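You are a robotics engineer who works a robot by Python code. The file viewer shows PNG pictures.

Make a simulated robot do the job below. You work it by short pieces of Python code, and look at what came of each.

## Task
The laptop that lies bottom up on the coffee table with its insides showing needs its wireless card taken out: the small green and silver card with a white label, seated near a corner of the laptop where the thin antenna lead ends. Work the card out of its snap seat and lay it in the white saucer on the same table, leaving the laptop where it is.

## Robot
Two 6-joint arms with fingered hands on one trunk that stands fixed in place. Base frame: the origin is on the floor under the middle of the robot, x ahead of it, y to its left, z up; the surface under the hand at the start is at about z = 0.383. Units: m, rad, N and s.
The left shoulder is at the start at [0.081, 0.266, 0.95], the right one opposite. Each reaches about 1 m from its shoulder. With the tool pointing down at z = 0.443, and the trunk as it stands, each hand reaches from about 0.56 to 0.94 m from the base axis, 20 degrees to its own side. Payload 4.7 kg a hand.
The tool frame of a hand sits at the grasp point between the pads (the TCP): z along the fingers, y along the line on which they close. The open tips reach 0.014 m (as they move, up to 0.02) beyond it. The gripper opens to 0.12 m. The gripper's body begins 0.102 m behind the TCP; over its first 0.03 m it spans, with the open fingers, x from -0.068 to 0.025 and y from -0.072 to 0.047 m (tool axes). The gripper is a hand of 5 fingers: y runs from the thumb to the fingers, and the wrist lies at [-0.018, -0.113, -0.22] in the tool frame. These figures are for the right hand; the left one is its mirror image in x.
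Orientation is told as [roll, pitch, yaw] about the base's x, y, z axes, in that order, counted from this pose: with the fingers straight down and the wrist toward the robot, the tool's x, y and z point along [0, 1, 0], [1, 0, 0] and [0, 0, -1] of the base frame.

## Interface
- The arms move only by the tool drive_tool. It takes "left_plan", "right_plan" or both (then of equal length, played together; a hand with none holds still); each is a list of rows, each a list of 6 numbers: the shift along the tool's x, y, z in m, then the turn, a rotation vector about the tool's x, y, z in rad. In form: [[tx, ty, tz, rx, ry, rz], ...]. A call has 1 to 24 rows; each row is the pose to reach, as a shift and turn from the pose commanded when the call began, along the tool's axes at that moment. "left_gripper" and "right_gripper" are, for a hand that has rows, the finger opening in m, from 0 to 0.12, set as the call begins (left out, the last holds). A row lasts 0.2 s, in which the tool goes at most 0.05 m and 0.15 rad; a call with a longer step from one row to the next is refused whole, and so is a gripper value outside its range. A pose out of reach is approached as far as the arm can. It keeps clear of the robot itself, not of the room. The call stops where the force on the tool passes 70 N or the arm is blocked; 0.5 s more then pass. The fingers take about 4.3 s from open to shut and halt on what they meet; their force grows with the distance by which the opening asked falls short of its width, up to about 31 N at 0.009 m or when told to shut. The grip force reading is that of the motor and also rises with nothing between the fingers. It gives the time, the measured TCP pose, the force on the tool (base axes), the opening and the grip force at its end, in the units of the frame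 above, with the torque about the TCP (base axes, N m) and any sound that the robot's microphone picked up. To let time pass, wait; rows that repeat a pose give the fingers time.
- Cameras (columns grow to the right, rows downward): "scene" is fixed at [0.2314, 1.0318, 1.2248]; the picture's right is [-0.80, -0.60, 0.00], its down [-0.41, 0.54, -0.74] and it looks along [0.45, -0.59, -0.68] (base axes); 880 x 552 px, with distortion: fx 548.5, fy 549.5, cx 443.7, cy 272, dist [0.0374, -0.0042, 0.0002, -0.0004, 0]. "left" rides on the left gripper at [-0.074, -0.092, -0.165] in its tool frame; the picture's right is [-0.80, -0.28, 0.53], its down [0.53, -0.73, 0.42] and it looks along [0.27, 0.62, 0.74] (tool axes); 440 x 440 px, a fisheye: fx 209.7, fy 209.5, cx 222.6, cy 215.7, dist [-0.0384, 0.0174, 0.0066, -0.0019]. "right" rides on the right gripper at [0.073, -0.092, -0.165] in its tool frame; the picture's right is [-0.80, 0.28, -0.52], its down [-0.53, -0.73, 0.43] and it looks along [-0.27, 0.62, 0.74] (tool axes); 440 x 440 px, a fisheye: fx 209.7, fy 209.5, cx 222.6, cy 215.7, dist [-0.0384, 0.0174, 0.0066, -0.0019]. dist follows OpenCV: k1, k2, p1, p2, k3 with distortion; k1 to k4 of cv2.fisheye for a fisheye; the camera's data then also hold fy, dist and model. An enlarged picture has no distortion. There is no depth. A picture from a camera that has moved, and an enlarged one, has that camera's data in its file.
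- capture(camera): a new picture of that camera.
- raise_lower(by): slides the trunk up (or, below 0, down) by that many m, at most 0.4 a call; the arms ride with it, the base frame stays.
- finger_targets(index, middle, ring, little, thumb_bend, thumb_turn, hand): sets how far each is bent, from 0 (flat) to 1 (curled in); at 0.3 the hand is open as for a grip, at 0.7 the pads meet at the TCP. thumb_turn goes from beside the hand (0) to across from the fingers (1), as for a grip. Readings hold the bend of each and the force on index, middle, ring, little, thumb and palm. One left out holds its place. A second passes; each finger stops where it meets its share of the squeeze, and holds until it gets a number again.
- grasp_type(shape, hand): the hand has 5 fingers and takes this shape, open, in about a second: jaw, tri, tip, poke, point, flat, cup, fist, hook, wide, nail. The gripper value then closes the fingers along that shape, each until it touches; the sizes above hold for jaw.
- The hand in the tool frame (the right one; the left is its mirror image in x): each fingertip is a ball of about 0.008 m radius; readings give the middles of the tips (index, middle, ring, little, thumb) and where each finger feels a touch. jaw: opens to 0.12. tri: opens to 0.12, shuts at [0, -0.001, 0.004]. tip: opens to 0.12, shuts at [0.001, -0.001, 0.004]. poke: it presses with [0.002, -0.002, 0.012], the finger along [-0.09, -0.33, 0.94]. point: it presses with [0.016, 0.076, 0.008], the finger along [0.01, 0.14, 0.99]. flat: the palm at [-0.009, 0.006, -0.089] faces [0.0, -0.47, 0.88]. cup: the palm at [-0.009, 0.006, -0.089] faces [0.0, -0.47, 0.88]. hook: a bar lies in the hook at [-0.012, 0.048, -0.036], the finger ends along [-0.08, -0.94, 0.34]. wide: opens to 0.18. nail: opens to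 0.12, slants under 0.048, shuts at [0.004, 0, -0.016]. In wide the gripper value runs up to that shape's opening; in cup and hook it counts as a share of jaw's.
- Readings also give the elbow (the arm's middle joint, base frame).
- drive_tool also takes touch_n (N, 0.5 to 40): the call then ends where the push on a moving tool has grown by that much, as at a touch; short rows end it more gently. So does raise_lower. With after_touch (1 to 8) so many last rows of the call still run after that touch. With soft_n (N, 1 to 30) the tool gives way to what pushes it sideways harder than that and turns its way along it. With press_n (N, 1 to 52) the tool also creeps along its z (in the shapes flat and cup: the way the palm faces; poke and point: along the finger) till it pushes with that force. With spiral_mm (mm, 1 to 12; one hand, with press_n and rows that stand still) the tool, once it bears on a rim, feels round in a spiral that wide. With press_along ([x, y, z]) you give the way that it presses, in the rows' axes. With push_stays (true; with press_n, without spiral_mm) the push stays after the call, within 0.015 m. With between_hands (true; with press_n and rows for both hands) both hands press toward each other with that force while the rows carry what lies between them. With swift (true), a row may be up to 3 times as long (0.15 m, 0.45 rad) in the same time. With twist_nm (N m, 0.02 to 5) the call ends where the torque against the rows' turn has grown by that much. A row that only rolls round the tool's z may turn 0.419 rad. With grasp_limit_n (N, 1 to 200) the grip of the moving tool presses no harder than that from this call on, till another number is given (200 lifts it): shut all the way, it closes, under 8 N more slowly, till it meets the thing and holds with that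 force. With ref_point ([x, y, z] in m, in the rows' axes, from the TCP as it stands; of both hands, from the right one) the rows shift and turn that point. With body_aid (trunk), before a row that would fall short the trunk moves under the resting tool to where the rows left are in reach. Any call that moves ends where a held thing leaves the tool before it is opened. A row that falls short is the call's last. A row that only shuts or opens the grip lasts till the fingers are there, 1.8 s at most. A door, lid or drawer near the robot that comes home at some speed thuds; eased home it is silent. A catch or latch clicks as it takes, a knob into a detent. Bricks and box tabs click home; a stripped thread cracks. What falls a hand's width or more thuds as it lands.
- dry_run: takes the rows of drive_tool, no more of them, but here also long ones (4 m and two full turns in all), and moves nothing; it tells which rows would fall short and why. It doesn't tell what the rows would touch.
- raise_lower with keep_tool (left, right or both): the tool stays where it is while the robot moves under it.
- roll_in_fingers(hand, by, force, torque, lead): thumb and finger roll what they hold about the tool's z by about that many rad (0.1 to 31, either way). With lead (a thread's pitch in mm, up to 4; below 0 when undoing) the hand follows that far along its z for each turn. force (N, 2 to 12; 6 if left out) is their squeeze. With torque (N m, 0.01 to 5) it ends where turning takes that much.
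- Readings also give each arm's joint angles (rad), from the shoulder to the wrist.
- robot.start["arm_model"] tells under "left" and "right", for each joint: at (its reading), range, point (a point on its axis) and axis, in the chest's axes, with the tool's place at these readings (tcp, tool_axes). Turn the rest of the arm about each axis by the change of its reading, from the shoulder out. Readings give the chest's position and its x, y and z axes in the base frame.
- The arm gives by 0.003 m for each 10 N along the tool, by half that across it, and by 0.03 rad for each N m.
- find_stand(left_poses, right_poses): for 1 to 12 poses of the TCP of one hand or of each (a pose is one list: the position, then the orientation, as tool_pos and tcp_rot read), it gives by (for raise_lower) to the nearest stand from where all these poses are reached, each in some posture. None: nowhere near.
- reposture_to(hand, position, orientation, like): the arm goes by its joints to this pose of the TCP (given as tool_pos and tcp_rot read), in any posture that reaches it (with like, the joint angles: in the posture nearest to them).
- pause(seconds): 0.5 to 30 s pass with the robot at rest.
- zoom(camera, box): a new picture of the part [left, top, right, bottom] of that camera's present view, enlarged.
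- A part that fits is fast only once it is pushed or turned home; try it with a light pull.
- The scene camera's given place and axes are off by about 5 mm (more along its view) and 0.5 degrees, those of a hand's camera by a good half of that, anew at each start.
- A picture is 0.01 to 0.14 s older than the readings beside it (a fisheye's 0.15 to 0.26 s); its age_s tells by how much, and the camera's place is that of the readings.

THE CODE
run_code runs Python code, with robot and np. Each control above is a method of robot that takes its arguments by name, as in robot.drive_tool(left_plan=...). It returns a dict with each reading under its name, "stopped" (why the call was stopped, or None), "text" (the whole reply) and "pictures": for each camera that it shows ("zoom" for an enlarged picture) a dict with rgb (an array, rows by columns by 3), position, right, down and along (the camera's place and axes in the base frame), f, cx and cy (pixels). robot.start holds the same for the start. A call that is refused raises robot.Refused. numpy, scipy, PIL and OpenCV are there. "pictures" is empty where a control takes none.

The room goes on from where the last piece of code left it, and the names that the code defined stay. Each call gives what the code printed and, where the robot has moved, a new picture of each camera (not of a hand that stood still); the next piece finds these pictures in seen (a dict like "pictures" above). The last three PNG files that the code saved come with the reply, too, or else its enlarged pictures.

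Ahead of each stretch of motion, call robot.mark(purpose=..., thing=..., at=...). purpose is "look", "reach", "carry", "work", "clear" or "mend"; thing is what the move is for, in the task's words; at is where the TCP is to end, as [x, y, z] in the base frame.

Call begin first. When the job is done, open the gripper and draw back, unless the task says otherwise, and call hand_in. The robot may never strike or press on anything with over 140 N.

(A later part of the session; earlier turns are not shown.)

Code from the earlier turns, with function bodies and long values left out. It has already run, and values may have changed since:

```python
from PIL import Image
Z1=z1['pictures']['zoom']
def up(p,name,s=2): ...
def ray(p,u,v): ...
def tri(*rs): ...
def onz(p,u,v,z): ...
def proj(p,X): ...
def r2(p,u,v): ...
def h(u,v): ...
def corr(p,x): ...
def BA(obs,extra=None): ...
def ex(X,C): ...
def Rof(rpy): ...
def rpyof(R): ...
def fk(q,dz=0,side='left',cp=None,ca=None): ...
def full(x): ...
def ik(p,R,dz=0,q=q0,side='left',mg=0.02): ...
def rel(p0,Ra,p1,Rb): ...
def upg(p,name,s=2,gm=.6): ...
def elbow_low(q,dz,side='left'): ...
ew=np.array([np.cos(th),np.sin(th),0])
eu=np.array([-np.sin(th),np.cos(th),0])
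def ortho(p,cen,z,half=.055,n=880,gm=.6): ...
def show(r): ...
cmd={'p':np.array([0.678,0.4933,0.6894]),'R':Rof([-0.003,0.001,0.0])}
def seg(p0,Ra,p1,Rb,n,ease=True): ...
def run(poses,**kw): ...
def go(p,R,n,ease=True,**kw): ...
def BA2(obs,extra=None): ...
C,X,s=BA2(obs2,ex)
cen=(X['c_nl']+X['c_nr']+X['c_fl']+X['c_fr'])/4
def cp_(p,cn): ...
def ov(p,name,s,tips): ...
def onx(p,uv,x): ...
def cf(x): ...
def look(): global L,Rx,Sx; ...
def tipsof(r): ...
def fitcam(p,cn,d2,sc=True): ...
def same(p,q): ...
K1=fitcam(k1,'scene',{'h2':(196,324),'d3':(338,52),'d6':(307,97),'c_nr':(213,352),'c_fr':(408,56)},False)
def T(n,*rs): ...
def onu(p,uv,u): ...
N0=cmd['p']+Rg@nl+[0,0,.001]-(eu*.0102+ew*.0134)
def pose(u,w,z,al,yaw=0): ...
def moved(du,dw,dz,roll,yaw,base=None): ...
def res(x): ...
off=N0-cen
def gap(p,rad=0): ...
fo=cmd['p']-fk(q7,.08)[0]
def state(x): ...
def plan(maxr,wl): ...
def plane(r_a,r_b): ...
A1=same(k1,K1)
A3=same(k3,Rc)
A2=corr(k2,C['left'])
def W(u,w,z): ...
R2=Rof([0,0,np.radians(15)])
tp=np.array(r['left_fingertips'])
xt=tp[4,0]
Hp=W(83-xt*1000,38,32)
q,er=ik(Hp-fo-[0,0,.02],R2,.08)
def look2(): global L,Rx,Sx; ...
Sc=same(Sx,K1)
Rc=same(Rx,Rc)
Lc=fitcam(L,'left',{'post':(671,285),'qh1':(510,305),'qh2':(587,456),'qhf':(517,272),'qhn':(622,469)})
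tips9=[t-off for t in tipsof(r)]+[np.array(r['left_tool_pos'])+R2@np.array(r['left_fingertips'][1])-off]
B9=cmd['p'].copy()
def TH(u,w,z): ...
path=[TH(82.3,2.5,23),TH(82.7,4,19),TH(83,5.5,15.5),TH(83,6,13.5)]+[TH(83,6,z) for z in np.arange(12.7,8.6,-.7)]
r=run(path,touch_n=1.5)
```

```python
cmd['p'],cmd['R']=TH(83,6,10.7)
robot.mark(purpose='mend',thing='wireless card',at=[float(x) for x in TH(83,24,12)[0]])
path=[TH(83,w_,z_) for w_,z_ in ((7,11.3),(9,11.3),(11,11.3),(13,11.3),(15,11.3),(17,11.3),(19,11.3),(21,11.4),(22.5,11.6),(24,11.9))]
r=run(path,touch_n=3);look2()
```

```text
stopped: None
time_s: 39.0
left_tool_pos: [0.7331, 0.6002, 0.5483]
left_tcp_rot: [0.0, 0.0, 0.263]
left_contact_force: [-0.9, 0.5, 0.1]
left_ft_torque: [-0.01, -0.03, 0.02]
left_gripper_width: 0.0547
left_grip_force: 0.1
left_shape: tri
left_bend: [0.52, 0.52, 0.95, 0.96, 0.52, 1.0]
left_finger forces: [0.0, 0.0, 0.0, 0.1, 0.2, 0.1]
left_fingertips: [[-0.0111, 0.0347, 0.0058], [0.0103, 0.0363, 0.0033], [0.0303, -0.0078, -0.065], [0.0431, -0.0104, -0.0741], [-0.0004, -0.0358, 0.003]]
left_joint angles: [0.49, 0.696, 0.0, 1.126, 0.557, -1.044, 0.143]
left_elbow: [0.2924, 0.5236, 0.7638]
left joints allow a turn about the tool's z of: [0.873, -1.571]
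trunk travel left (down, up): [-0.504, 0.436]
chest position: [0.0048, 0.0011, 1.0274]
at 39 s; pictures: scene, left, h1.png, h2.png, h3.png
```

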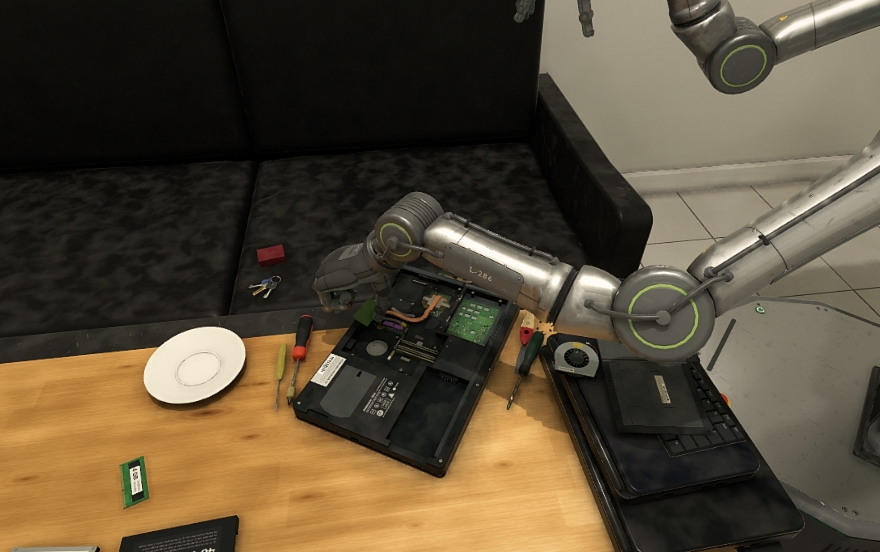

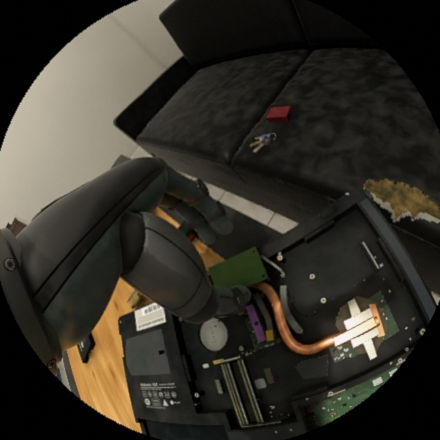

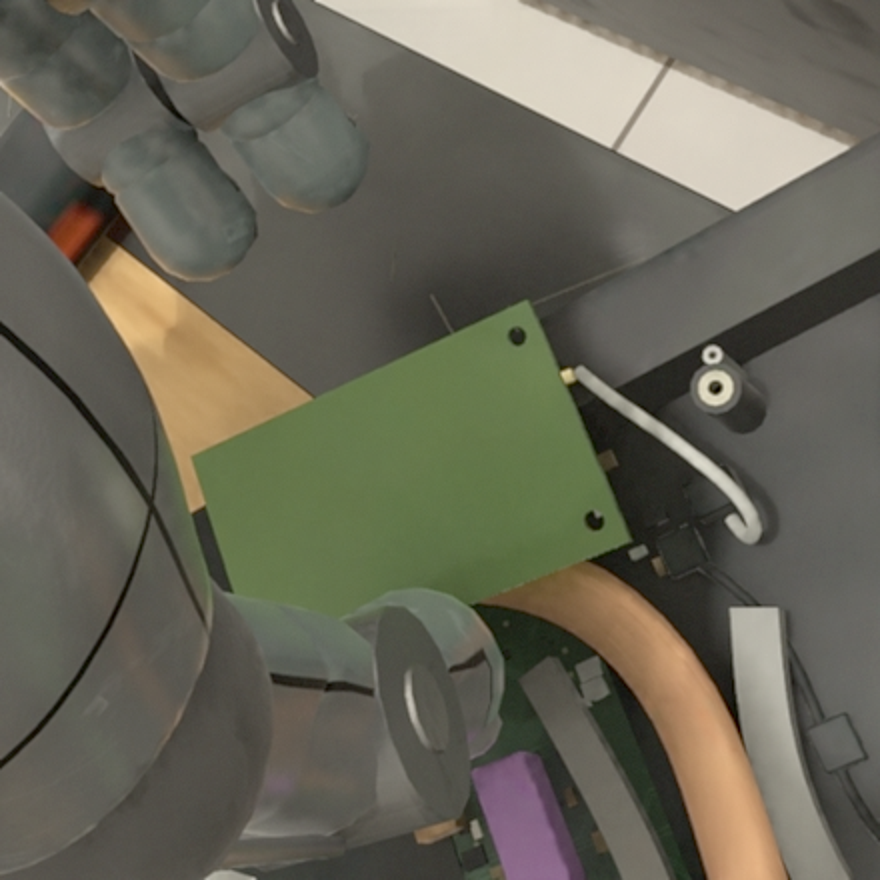

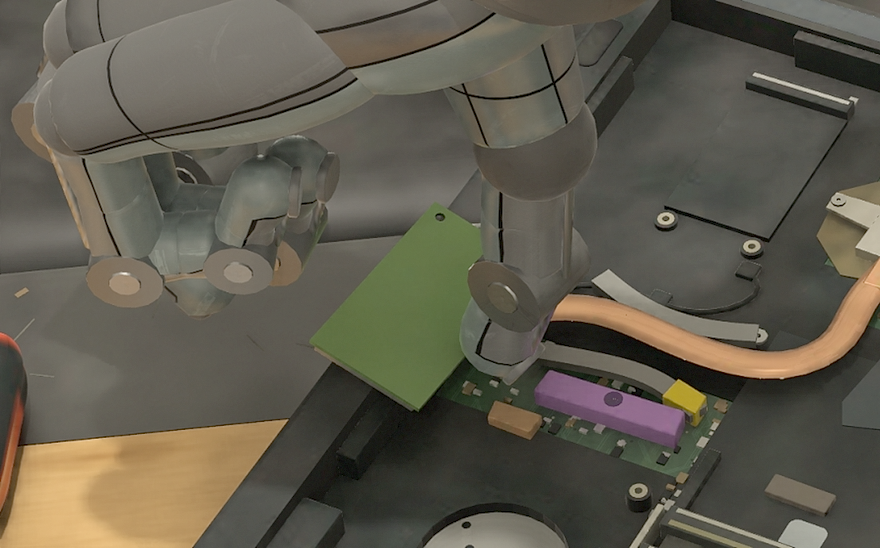

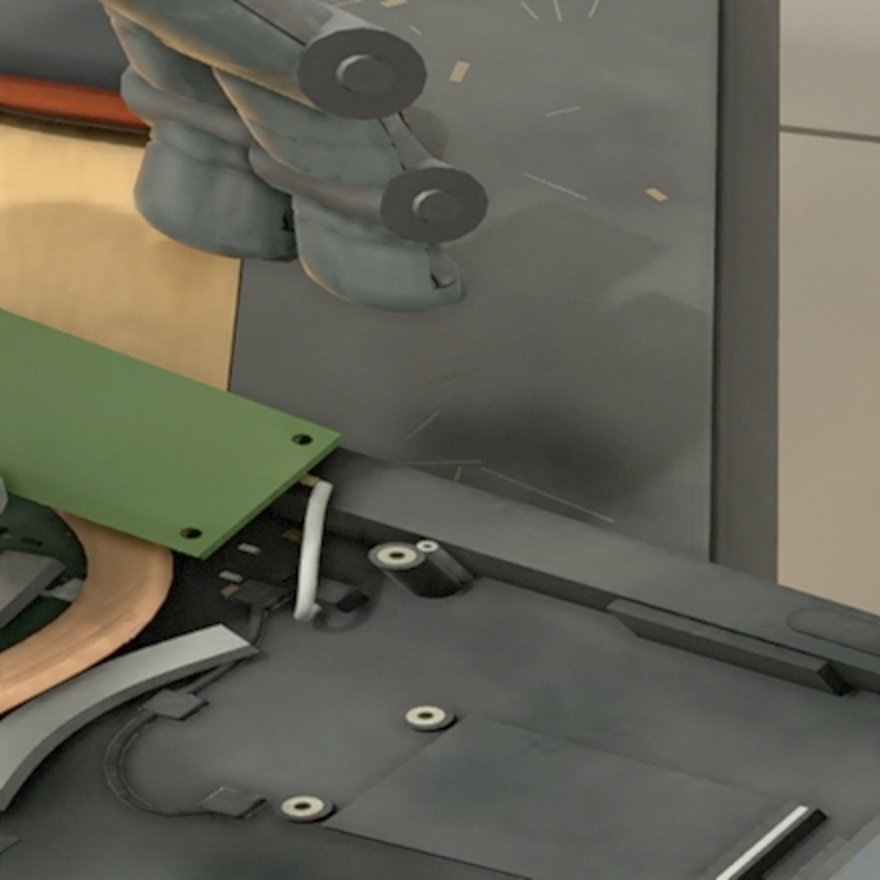

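```python
Lc=fitcam(L,'left',{'post':(716,388)})
X['qhf']=T('hf',ray(Sc,435,203),r2(Rc,341,433));X['qh1']=T('h1',ray(Sc,441,216),r2(Rc,302,439))
Lc=fitcam(L,'left',{'post':(716,388),'qhf':(527,300),'qh1':(517,335)})
T('hn',r2(Lc,629,543),r2(Rc,200,556));T('sf',r2(Lc,192,456),ray(Sc,309,342));T('h2',r2(Lc,595,520),r2(Rc,191,533))
for z in (4,6,8): print(cf(onz(Sc,418,409,cen[2]+z/1000)))
for u in (82,83,84): print(onu(Sc,(496,339),u),onu(Lc,h(432,657),u))
```

```text
left shift [ 0.3325 -0.4851 -0.008 ] [ 0.0001  0.0001 -0.0001] 0.02038775376577383
hf [54.159  55.2911 15.3001] [0.26 0.26]
h1 [57.012  52.0248 14.8443] [0.14 0.14]
left shift [-0.3736 -0.781   1.6209] [-0.0009 -0.0007 -0.003 ] 2.1267665423533795
hn [56.2323 26.5075  7.3543] [0.34 0.34]
sf [105.007   59.0899  15.5583] [0.03 0.03]
h2 [58.4147 29.7893  9.2305] [0.18 0.18]
[104.1021  32.5814   4.    ]
[105.609   31.5342   6.    ]
[107.1158  30.4869   8.    ]
[82.     24.1275  9.2142] [82.     22.7309 12.2508]
[83.    23.477 10.477] [83.     23.4595  9.9354]
[84.     22.8265 11.7398] [84.     24.1881  7.62  ]
at 39 s; pictures: none, as the robot has not moved
```

```python
path=[TH(82,w_,z_) for w_,z_ in ((25.5,12),(27,12.3),(28.5,12.9),(29.5,13.8),(29.7,15),(29,16),(27,16.2),(25,15.5))]
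r=run(path,touch_n=3);look2()
```

```text
stopped: None
time_s: 41.1
left_tool_pos: [0.7358, 0.6004, 0.5538]
left_tcp_rot: [0.002, -0.002, 0.263]
left_contact_force: [-0.7, 0.1, 0.0]
left_ft_torque: [0.0, -0.02, 0.01]
left_gripper_width: 0.0547
left_grip_force: 0.0
left_shape: tri
left_bend: [0.52, 0.52, 0.95, 0.96, 0.52, 1.0]
left_finger forces: [0.0, 0.0, 0.1, 0.0, 0.0, 0.0]
left_fingertips: [[-0.0111, 0.0347, 0.0058], [0.0103, 0.0363, 0.0033], [0.0303, -0.0078, -0.065], [0.0431, -0.0104, -0.0741], [-0.0004, -0.0358, 0.003]]
left_joint angles: [0.494, 0.698, 0.0, 1.126, 0.555, -1.047, 0.143]
left_elbow: [0.2979, 0.5222, 0.7596]
left joints allow a turn about the tool's z of: [0.873, -1.571]
trunk travel left (down, up): [-0.504, 0.436]
chest position: [0.0048, 0.0012, 1.0274]
at 41 s; pictures: scene, left, h1.png, h2.png, h3.png
```

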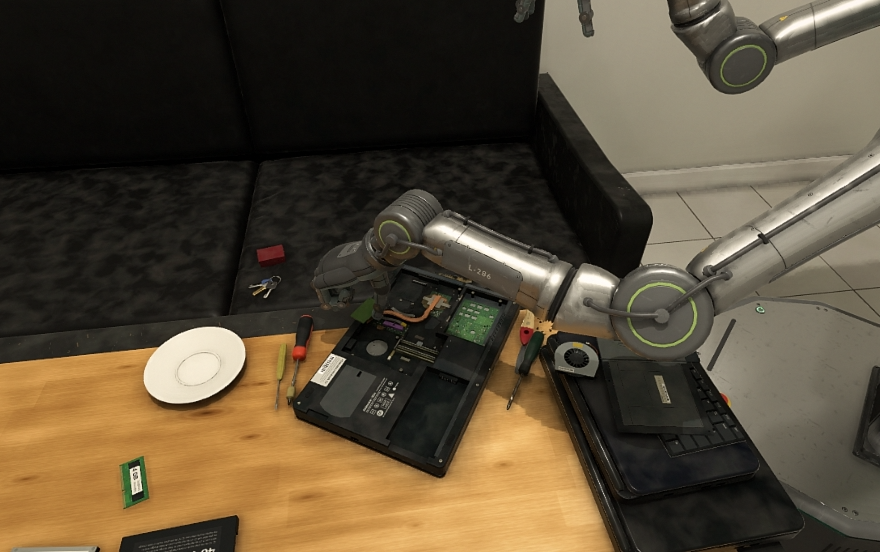

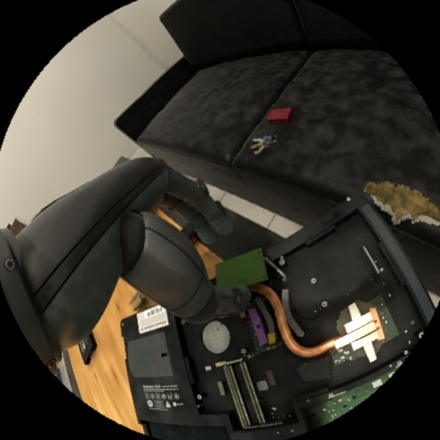

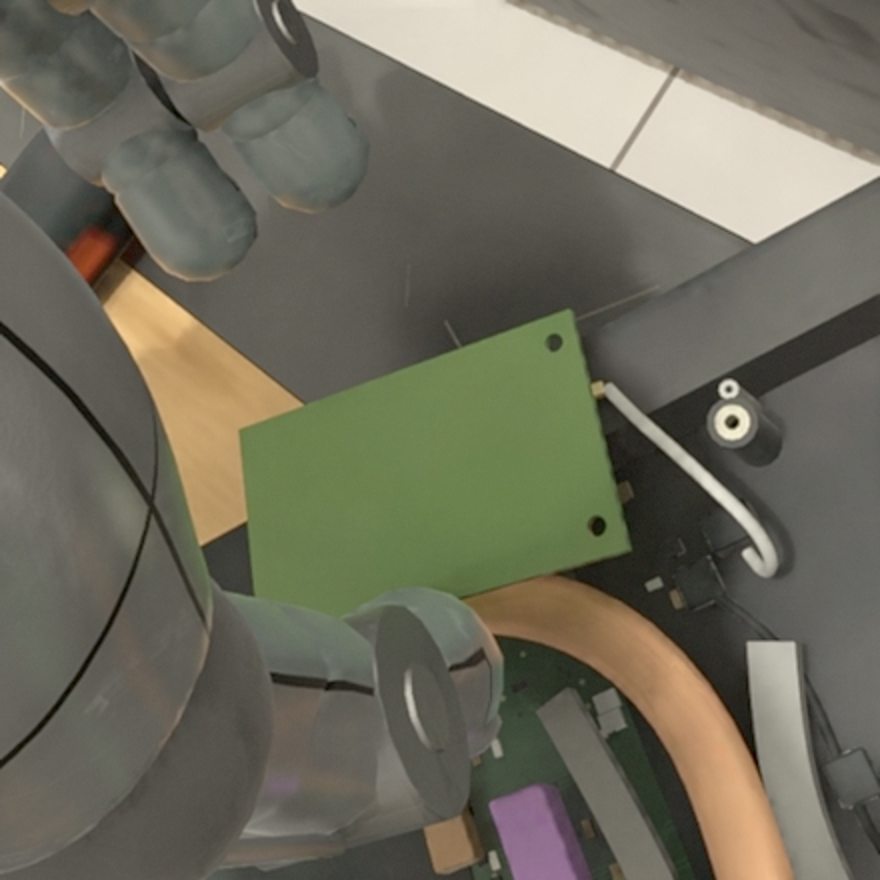

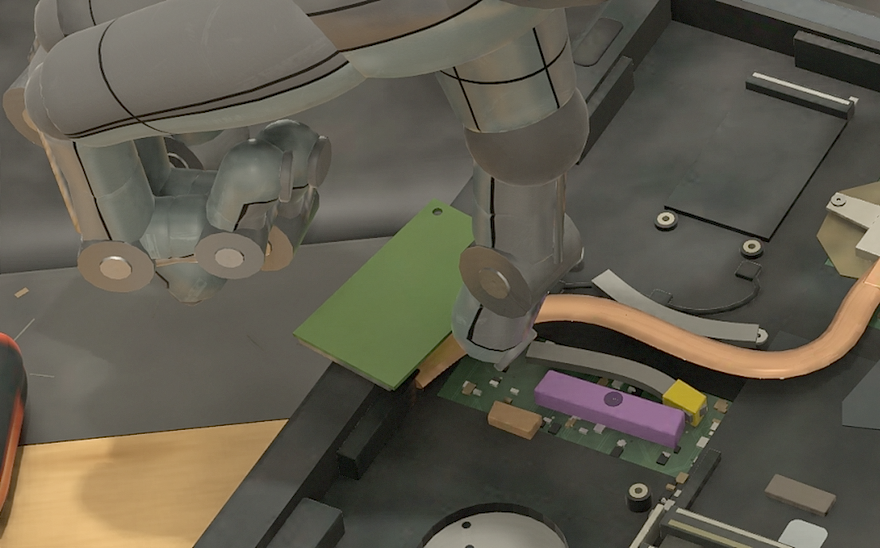

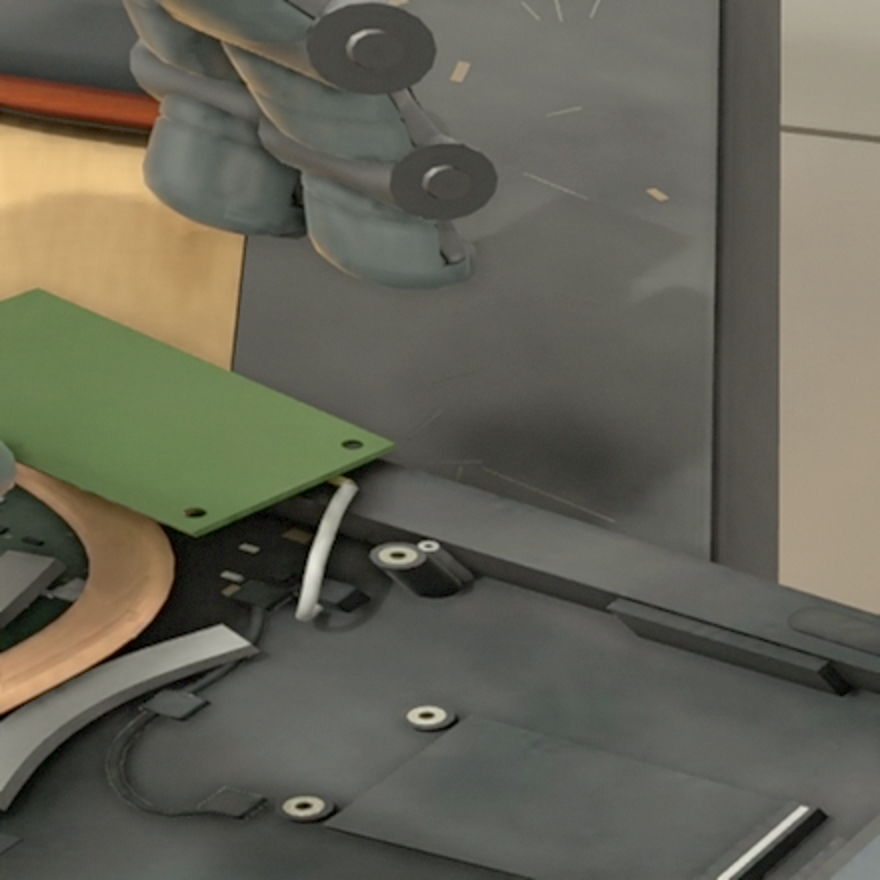

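```python
X['qhf']=T('hf',ray(Sc,436,199),r2(Rc,394,442));X['qh1']=T('h1',ray(Sc,437,211),r2(Rc,351,444));X['qsf']=T('sf',ray(Sc,293,333),r2(Rc,38,289))
Lc=fitcam(L,'left',{'post':(732,423),'qhf':(571,309),'qh1':(554,342),'qsf':(239,430)})
X['qhn']=T('hn',r2(Lc,629,549),r2(Rc,191,532))
print(cf(onz(Sc,394,386,cen[2]+.0118)))
for u in (81,82,83): print(onu(Sc,(487,322),u),onu(Lc,h(432,657),u))
print('pipe',[cf(onz(Lc,*h(*uv),cen[2]+.003)) for uv in ((480,620),(530,608),(590,630))],cf(onz(Sc,425,375,cen[2]+.003)))
Image.fromarray(ortho(corr(Z1,C['scene']),cen+eu*.07+ew*.03,cen[2]+.003,half=.04)).save('o2.png')
```

```text
hf [50.4849 57.6699 12.5623] [0.6 0.6]
h1 [54.0389 55.0083 12.583 ] [0.18 0.18]
sf [100.456   66.8227  10.9666] [0.26 0.26]
left shift [0.1    0.5286 0.9475] [-0.0002 -0.0007 -0.0019] 4.619635995391369
hn [55.1365 28.2492 13.5729] [0.21 0.21]
[106.0861  36.8665  11.8   ]
[81.     26.7079 12.7989] [81.     25.9556 16.3449]
[82.     26.0538 14.0526] [82.     26.6864 14.0202]
[83.     25.3996 15.3064] [83.     27.4171 11.6955]
pipe [array([79.0425, 31.6349,  3.    ]), array([72.3419, 30.2922,  3.    ]), array([66.2378, 24.9561,  3.    ])] [93.5669 36.7867  3.    ]
at 41 s; pictures: o2.png
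```

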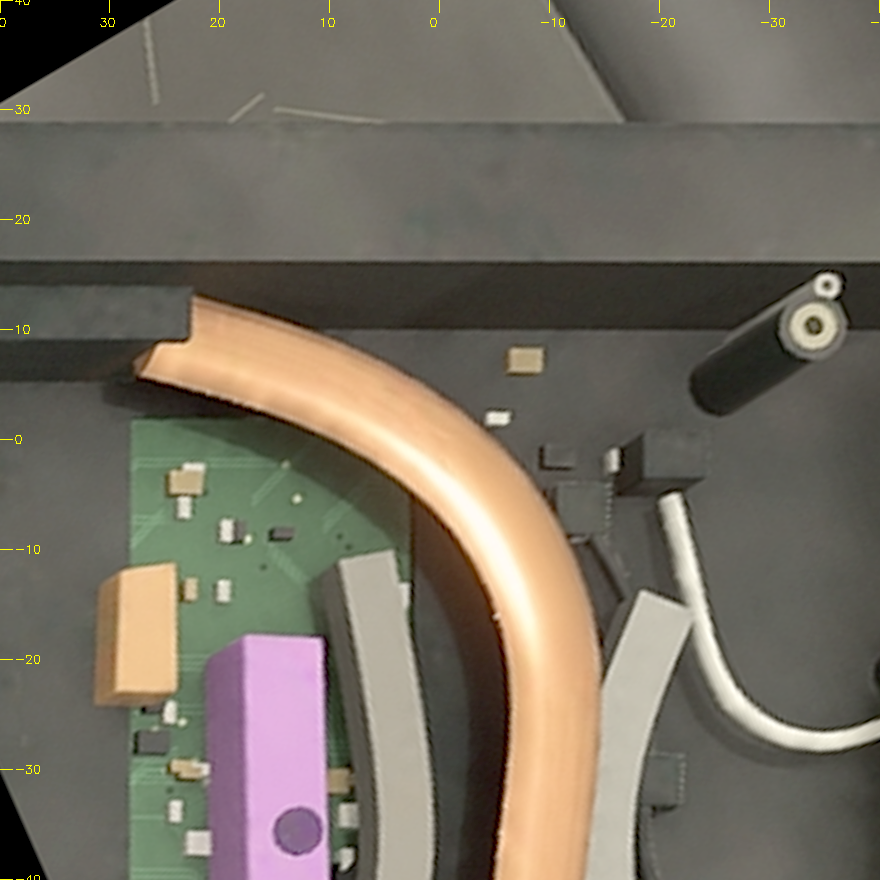

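```python
R3g=Rof([0,0,np.radians(3.5)])
robot.mark(purpose='mend',thing='wireless card',at=[float(x) for x in W(82,49.5,14)])
r=go(W(82,49.5,19.5),R3g,5)
r=run([(W(82,49.5,z_),R3g) for z_ in (19,18,17,16,15,14.3,13.8)],left_gripper=.037,touch_n=2.5);look2()
```

```text
stopped: None
time_s: 42.4
left_tool_pos: [0.7226, 0.5953, 0.552]
left_tcp_rot: [0.003, -0.001, 0.066]
left_contact_force: [0.0, -0.6, 0.2]
left_ft_torque: [0.0, 0.01, 0.02]
left_gripper_width: 0.0547
left_grip_force: 0.2
left_shape: tri
left_bend: [0.52, 0.52, 0.95, 0.96, 0.52, 1.0]
left_finger forces: [0.1, 0.0, 0.1, 0.0, 0.1, 0.0]
left_fingertips: [[-0.0111, 0.0347, 0.0058], [0.0103, 0.0363, 0.0033], [0.0303, -0.0078, -0.065], [0.0431, -0.0104, -0.0741], [-0.0004, -0.0358, 0.003]]
left_joint angles: [0.473, 0.726, 0.0, 1.131, 0.728, -1.038, -0.098]
left_elbow: [0.2873, 0.5335, 0.7633]
left joints allow a turn about the tool's z of: [0.698, -1.92]
trunk travel left (down, up): [-0.504, 0.436]
chest position: [0.0048, 0.0012, 1.0274]
stopped: None
time_s: 44.6
left_tool_pos: [0.7248, 0.5941, 0.5464]
left_tcp_rot: [0.001, -0.001, 0.066]
left_contact_force: [-0.5, 1.0, 0.6]
left_ft_torque: [-0.02, -0.04, -0.03]
left_gripper_width: 0.0372
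left_grip_force: 0.0
left_shape: tri
left_bend: [0.58, 0.58, 0.95, 0.96, 0.58, 1.0]
left_finger forces: [0.0, 0.0, 0.0, 0.0, 0.1, 0.0]
left_fingertips: [[-0.0115, 0.0273, 0.0052], [0.0107, 0.0266, 0.0037], [0.0297, -0.0082, -0.0661], [0.0425, -0.0105, -0.073], [0.0001, -0.028, 0.0044]]
left_joint angles: [0.475, 0.721, 0.0, 1.114, 0.728, -1.026, -0.108]
left_elbow: [0.2879, 0.5315, 0.7654]
left joints allow a turn about the tool's z of: [0.698, -1.92]
trunk travel left (down, up): [-0.504, 0.436]
chest position: [0.0048, 0.0012, 1.0274]
at 45 s; pictures: scene, left, h1.png, h2.png, h3.png
```

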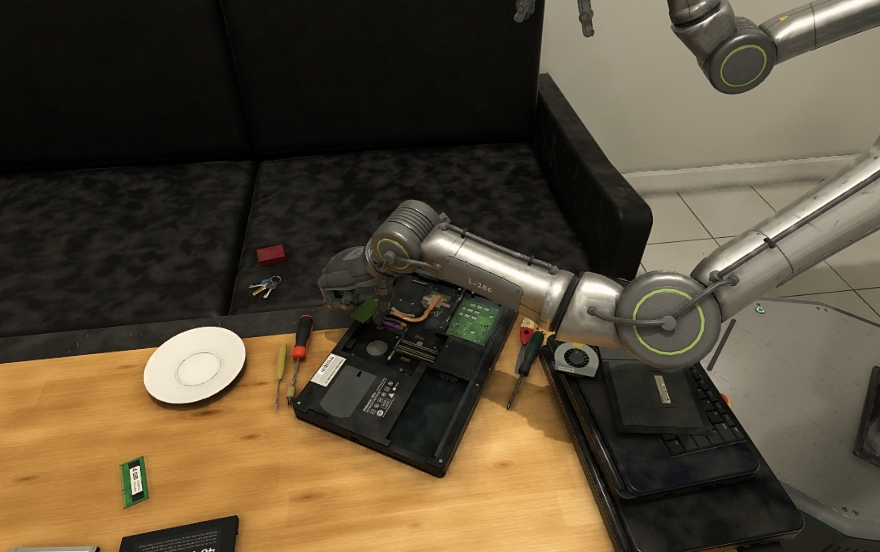

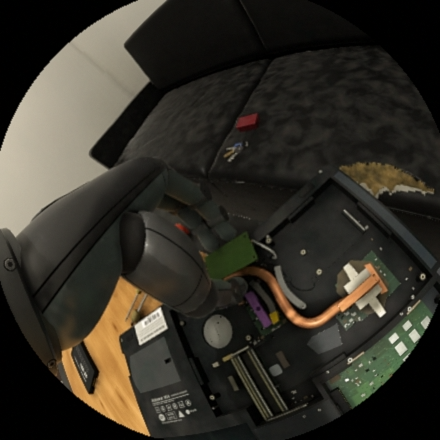

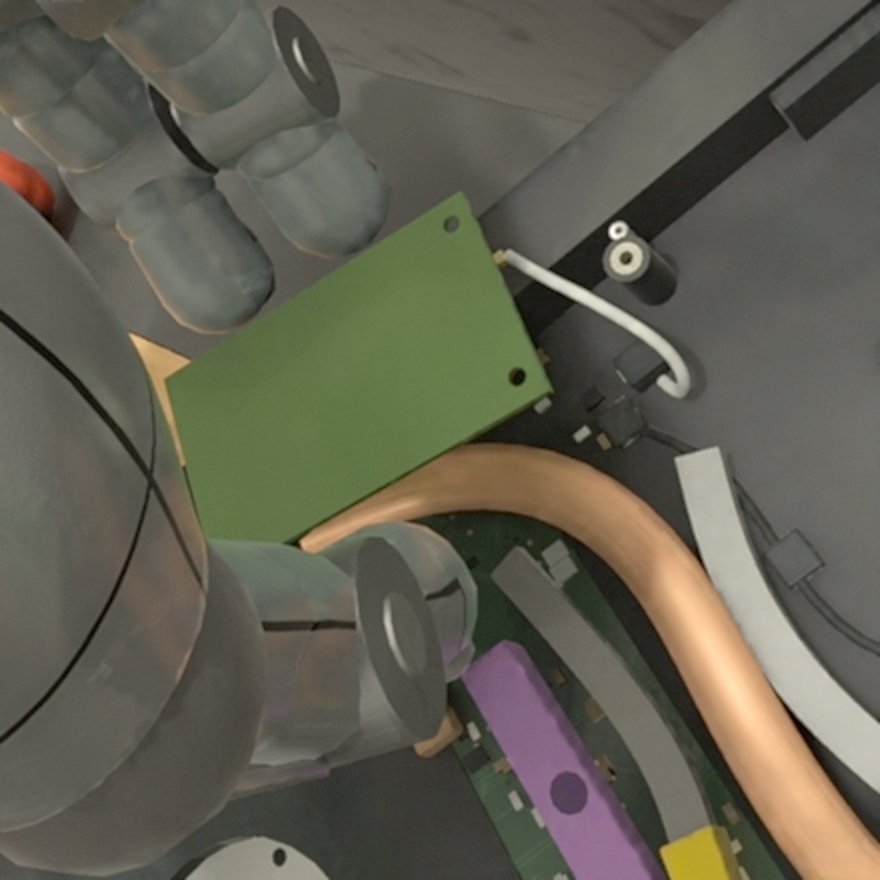

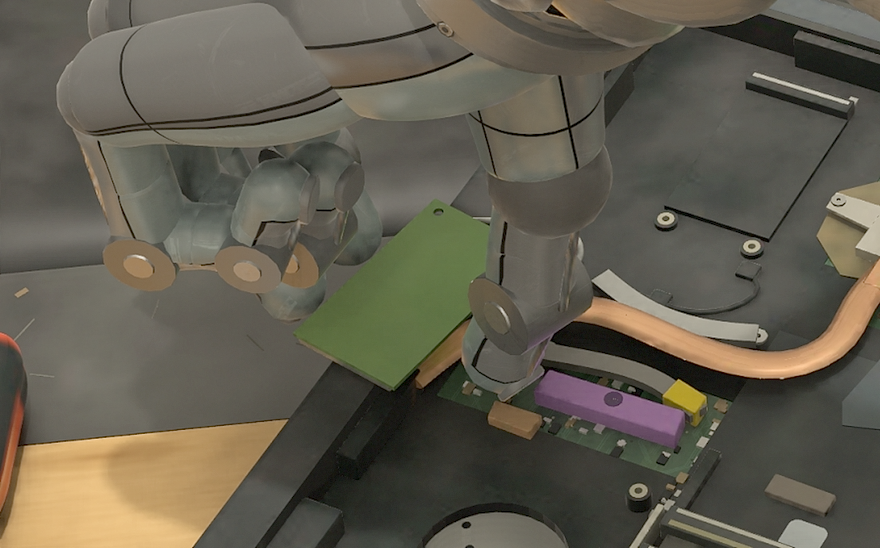

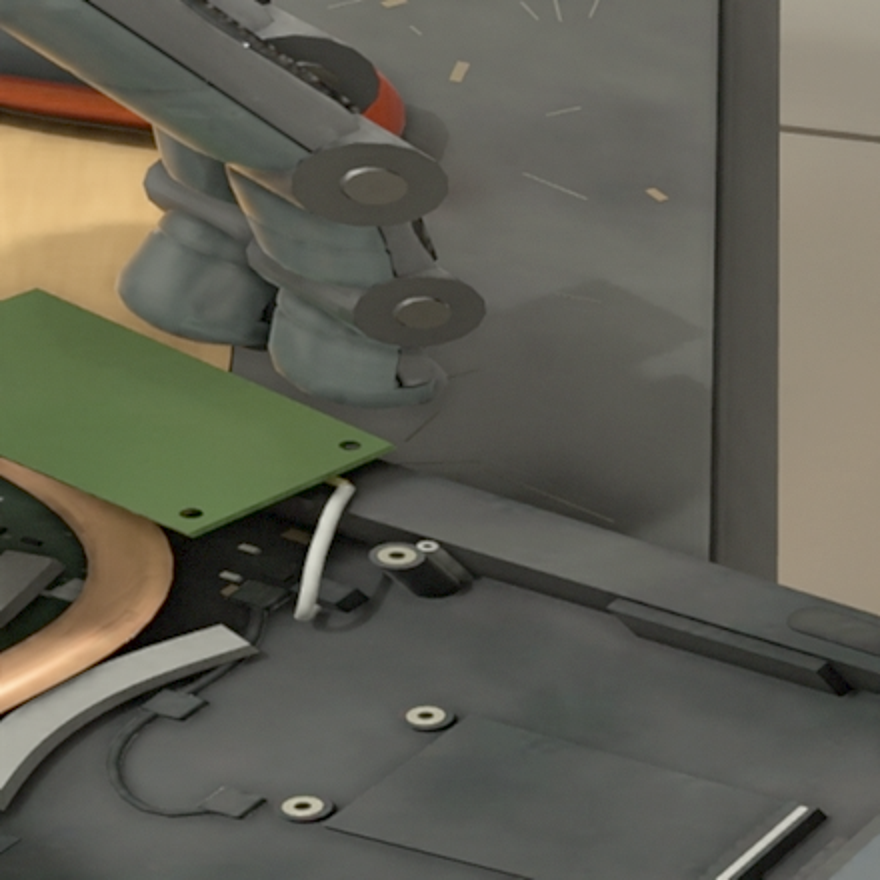

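```python
X['qhf']=T('hf',ray(Sc,437,200),r2(Rc,392,443));X['qh1']=T('h1',ray(Sc,438,212),r2(Rc,349,445));X['qsf']=T('sf',ray(Sc,294,333),r2(Rc,36,289))
Lc=fitcam(L,'left',{'post':(626,258),'qhf':(461,191),'qh1':(451,223),'qsf':(164,377),'pdot':(569,793)})
T('hn',r2(Lc,551,391),r2(Rc,187,533))
T('idx',r2(Lc,336,202),r2(Rc,355,365),ray(Sc,349,232));T('mid',r2(Lc,219,279),r2(Rc,203,305),ray(Sc,292,287));T('thumb',r2(Lc,405,592),ray(Sc,498,356))
T('idx DIP hub',r2(Lc,308,61),r2(Rc,423,312))
```

```text
hf [50.5937 57.3658 12.4639] [0.61 0.61]
h1 [54.1459 54.7074 12.4841] [0.2 0.2]
sf [100.4574  66.584   11.1063] [0.3 0.3]
left shift [-0.3801  0.3042  1.6375] [-0.0018  0.0053  0.0022] 9.116954006723645
hn [55.9736 28.091  12.5543] [0.36 0.36]
idx [66.2391 72.1097  9.7556] [0.5  0.7  0.22]
mid [87.0103 74.9861  9.6592] [0.15 0.15 0.  ]
thumb [85.552  21.6971  8.0147] [0.08 0.08]
idx DIP hub [55.0476 80.4903 25.9003] [0.08 0.08]
at 45 s; pictures: none, as the robot has not moved
```

```python
r=run([(cmd['p'],cmd['R'])],left_gripper=0.0,grasp_limit_n=14);look2()
```

```text
stopped: None
time_s: 46.2
left_tool_pos: [0.7248, 0.5941, 0.5464]
left_tcp_rot: [0.001, 0.001, 0.066]
left_contact_force: [-0.1, 0.5, -1.1]
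left_mean force: [0.09, -0.05, -0.07]
left_ft_torque: [0.02, 0.0, 0.02]
left_gripper_width: 0.0259
left_grip_force: 13.9
left_shape: tri
left_bend: [0.61, 0.61, 0.99, 1.0, 0.62, 1.0]
left_finger forces: [7.0, 6.0, 0.1, 0.0, 13.0, 0.0]
left_fingertips: [[-0.0101, 0.0203, 0.0055], [0.0096, 0.022, 0.0047], [0.0291, -0.008, -0.0749], [0.042, -0.0093, -0.0801], [0.0006, -0.021, 0.0033]]
left_touch: [[-0.0101, 0.0145, 0.0049], [0.0099, 0.0157, 0.0041], -, -, [0.0002, -0.0149, 0.0027]]
left_joint angles: [0.475, 0.721, 0.0, 1.114, 0.728, -1.026, -0.108]
left_elbow: [0.2879, 0.5315, 0.7654]
left joints allow a turn about the tool's z of: [0.698, -1.92]
trunk travel left (down, up): [-0.504, 0.436]
chest position: [0.0048, 0.0012, 1.0274]
at 46 s; pictures: scene, left, h1.png, h2.png, h3.png
```

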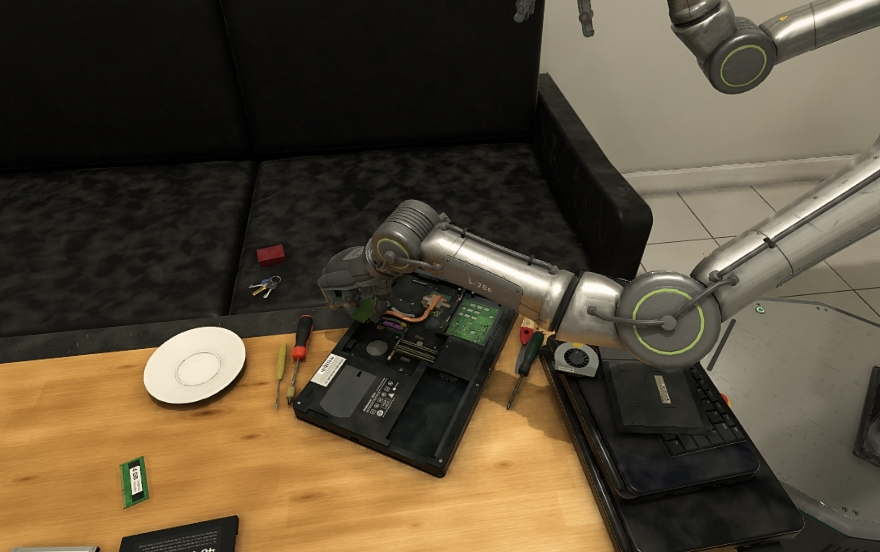

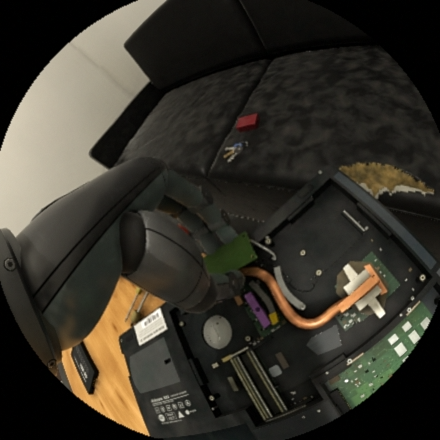

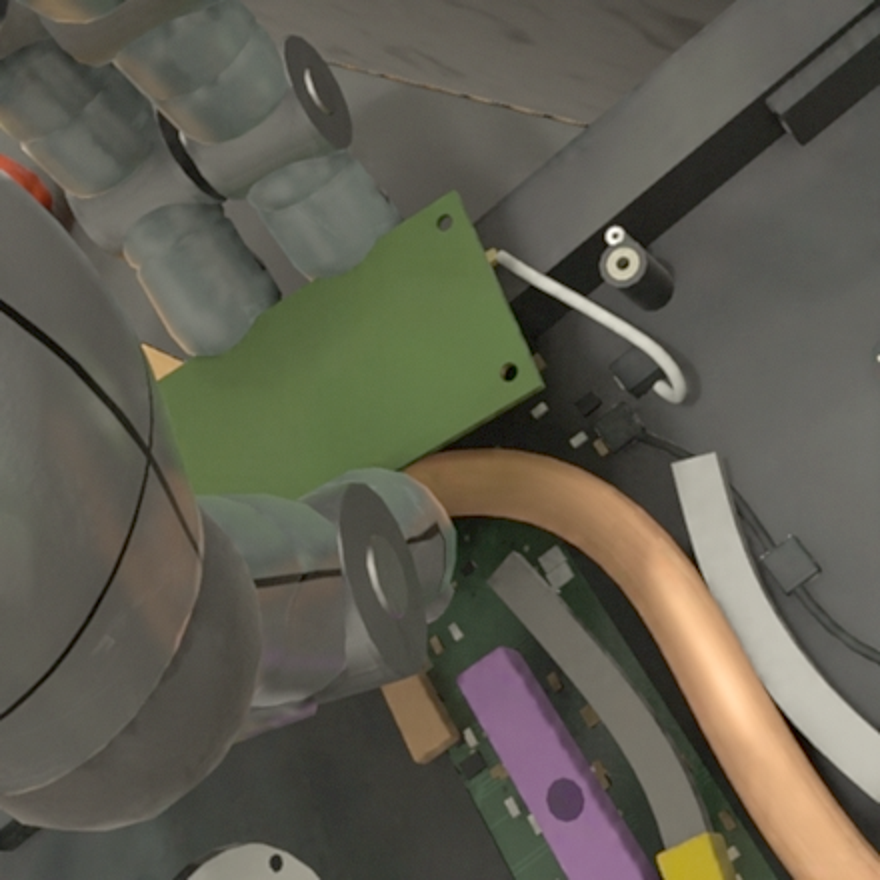

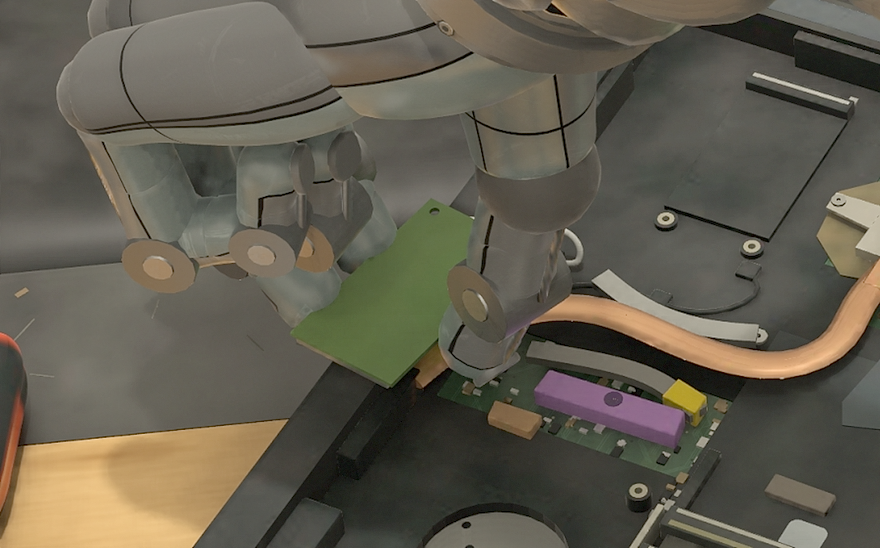

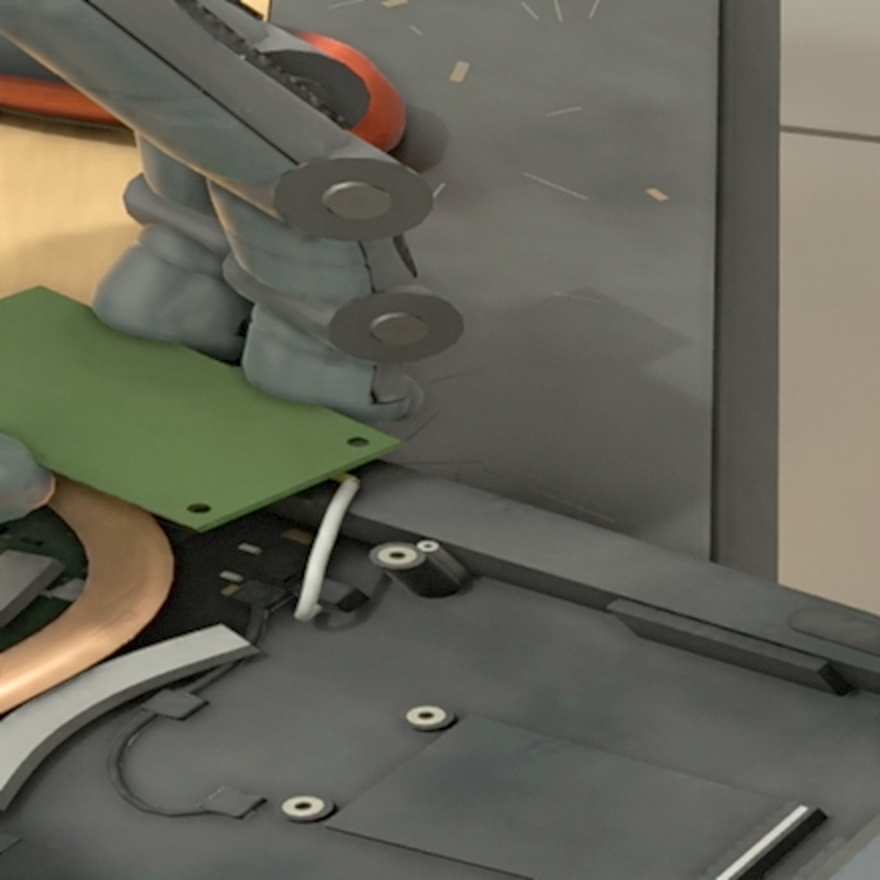

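```python
Bg=cmd['p'].copy()
def D(u,w,z): return (Bg+(eu*u+ew*w+np.array([0,0,z]))/1000,R3g)
robot.mark(purpose='work',thing='wireless card',at=[float(x) for x in D(32,3,18)[0]])
path=[D(*m) for m in ((0,0,3),(1,0,7),(3,0,11),(6,0,14),(10,.5,16),(14,1,17),(18,1.5,17.5),(22,2,18),(26,2.5,18),(30,3,18),(32,3,18))]
r=run(path,touch_n=5)
def look3():
    global L,Sx,Rx
    L=robot.zoom(camera='left',box=[190,190,320,320])['pictures']['zoom']
    Sx=robot.zoom(camera='scene',box=[300,270,430,370])['pictures']['zoom']
    Rx=robot.zoom(camera='right',box=[0,155,25,195])['pictures']['zoom']
    upg(L,'h1.png');upg(Sx,'h2.png',1);upg(Rx,'h3.png')
look3()
```

```text
stopped: None
time_s: 48.8
left_tool_pos: [0.7192, 0.6254, 0.5626]
left_tcp_rot: [0.001, 0.001, 0.065]
left_contact_force: [-0.9, -1.5, -1.1]
left_ft_torque: [0.03, 0.0, -0.04]
left_gripper_width: 0.0259
left_grip_force: 13.9
left_shape: tri
left_bend: [0.61, 0.61, 1.0, 1.0, 0.62, 1.0]
left_finger forces: [5.8, 6.5, 0.0, 0.1, 13.0, 0.1]
left_fingertips: [[-0.0097, 0.0211, 0.004], [0.0096, 0.022, 0.0047], [0.0293, -0.0053, -0.078], [0.0443, -0.0062, -0.0835], [0.0006, -0.021, 0.0033]]
left_touch: [[-0.0097, 0.0141, 0.004], [0.0096, 0.0159, 0.0037], -, -, [-0.0005, -0.0151, 0.0034]]
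left_joint angles: [0.48, 0.777, 0.0, 1.082, 0.801, -1.028, -0.154]
left_elbow: [0.2861, 0.5491, 0.7783]
left joints allow a turn about the tool's z of: [0.698, -1.92]
trunk travel left (down, up): [-0.504, 0.436]
chest position: [0.0044, 0.0024, 1.027]
at 49 s; pictures: scene, left, h1.png, h2.png, h3.png
```

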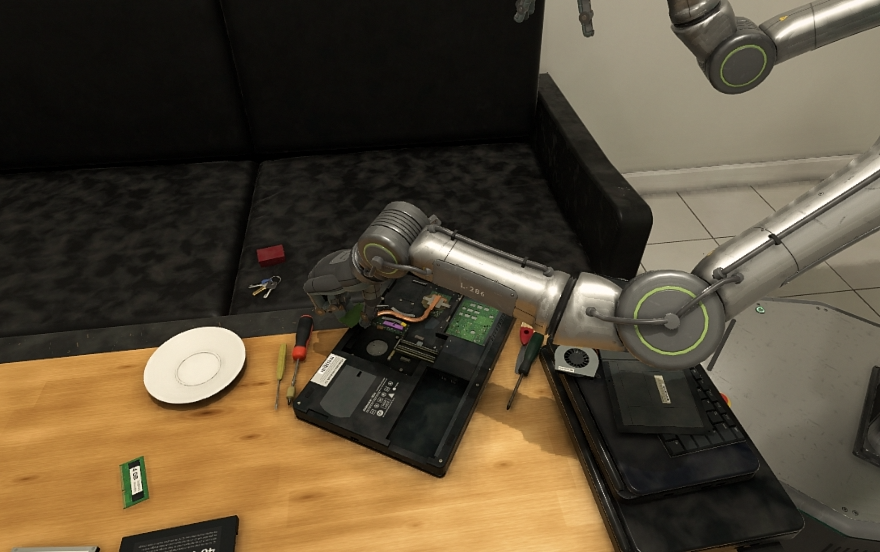

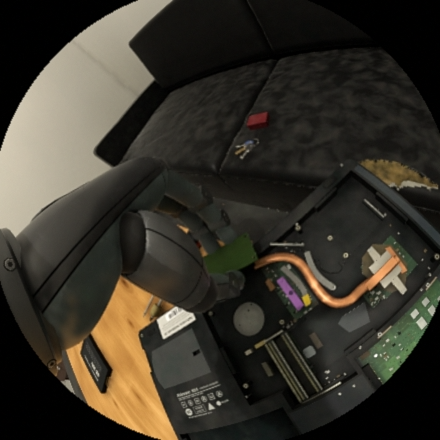

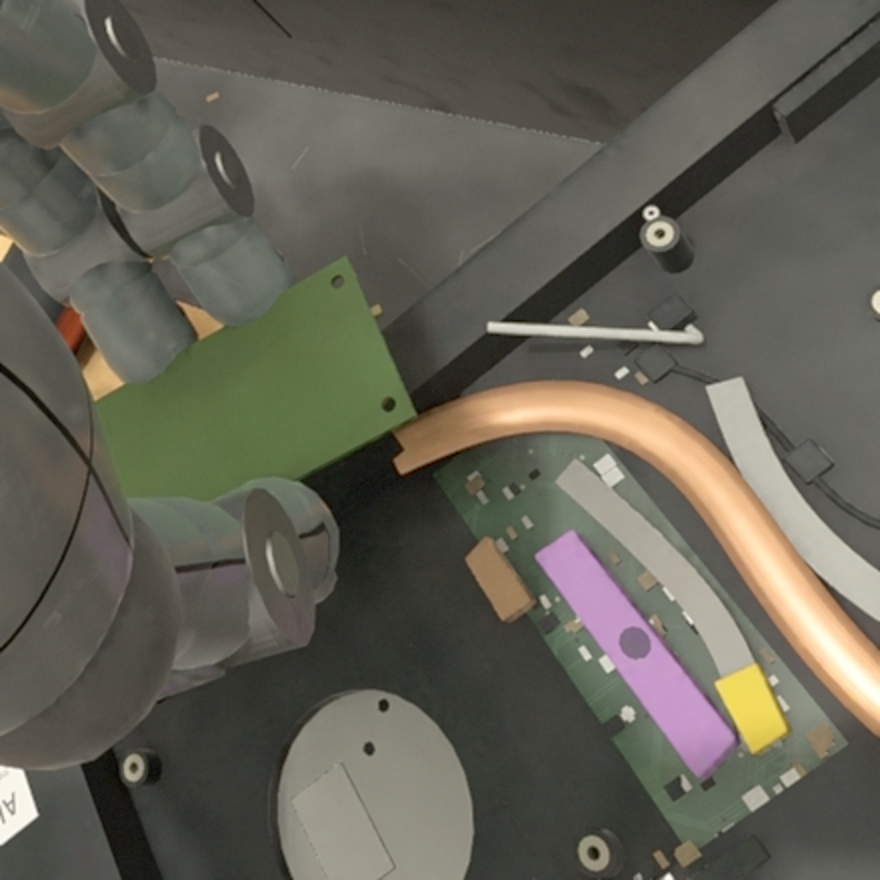

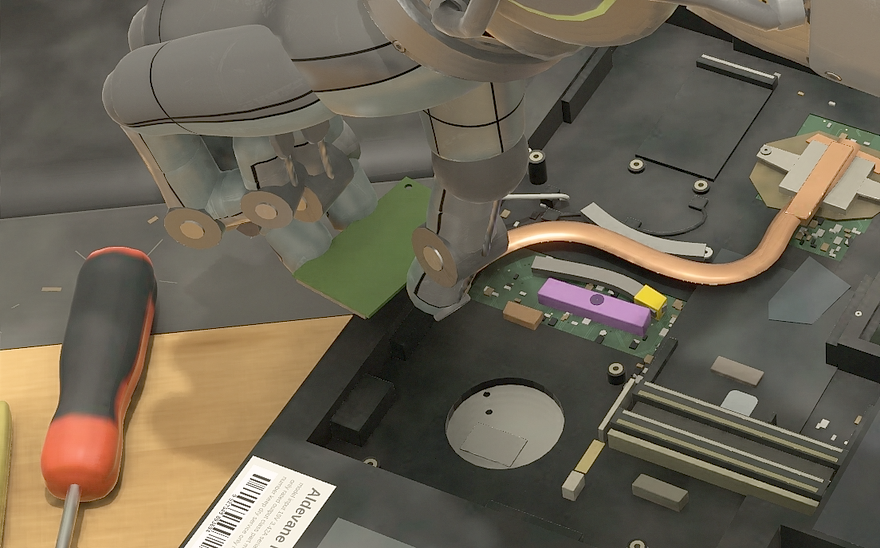

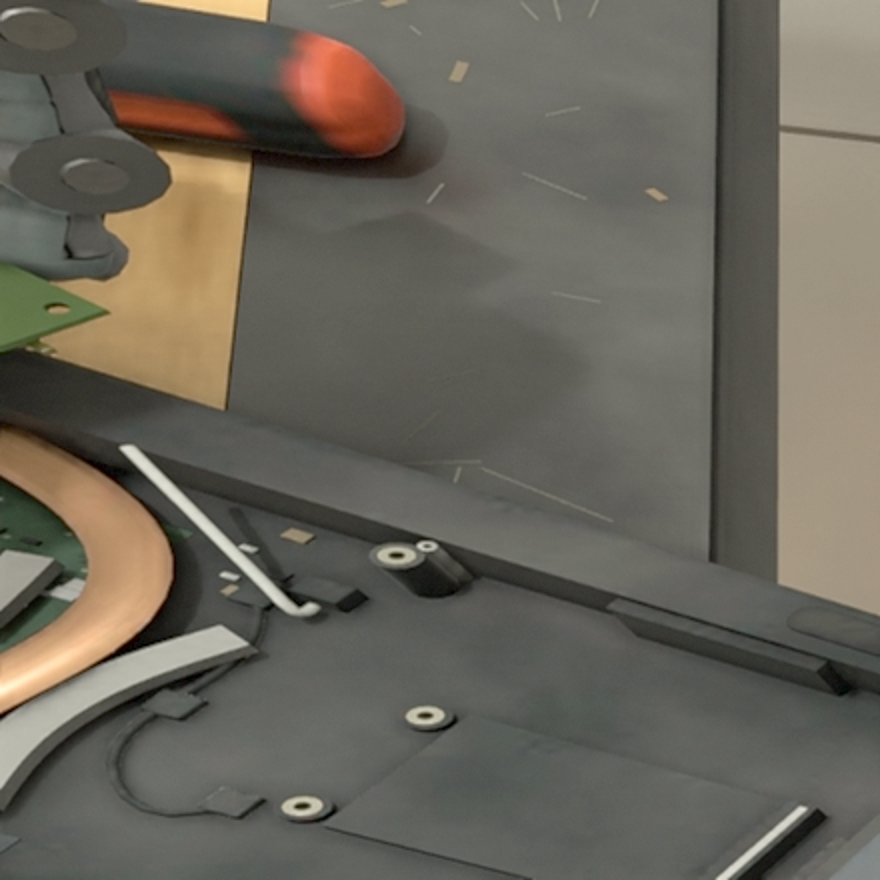

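```python
path=[D(u_,3+(u_-32)*.15,18) for u_ in (34,37,41,45,49,53,57,61,64,66)]
robot.mark(purpose='work',thing='wireless card',at=[float(x) for x in path[-1][0]])
r=run(path,touch_n=4.5);look3()
```

```text
stopped: None
time_s: 51.4
left_tool_pos: [0.7159, 0.6601, 0.5641]
left_tcp_rot: [0.001, -0.001, 0.066]
left_contact_force: [-0.2, -0.5, 0.3]
left_ft_torque: [0.0, -0.01, -0.04]
left_gripper_width: 0.0259
left_grip_force: 15.0
left_shape: tri
left_bend: [0.61, 0.61, 1.0, 1.0, 0.62, 1.0]
left_finger forces: [6.6, 6.0, 0.0, 0.1, 12.8, 0.0]
left_fingertips: [[-0.0097, 0.0211, 0.004], [0.0096, 0.022, 0.0047], [0.0293, -0.0053, -0.078], [0.0443, -0.0062, -0.0835], [0.0006, -0.021, 0.0033]]
left_touch: [[-0.0105, 0.0147, 0.0042], [0.0101, 0.0159, 0.0036], -, -, [0.0004, -0.014, 0.0025]]
left_joint angles: [0.51, 0.813, 0.0, 0.969, 0.88, -0.991, -0.255]
left_elbow: [0.288, 0.5578, 0.798]
left joints allow a turn about the tool's z of: [0.524, -1.745]
trunk travel left (down, up): [-0.504, 0.436]
chest position: [0.0044, 0.0025, 1.027]
heard: rip
at 51 s; pictures: scene, left, h1.png, h2.png, h3.png
```

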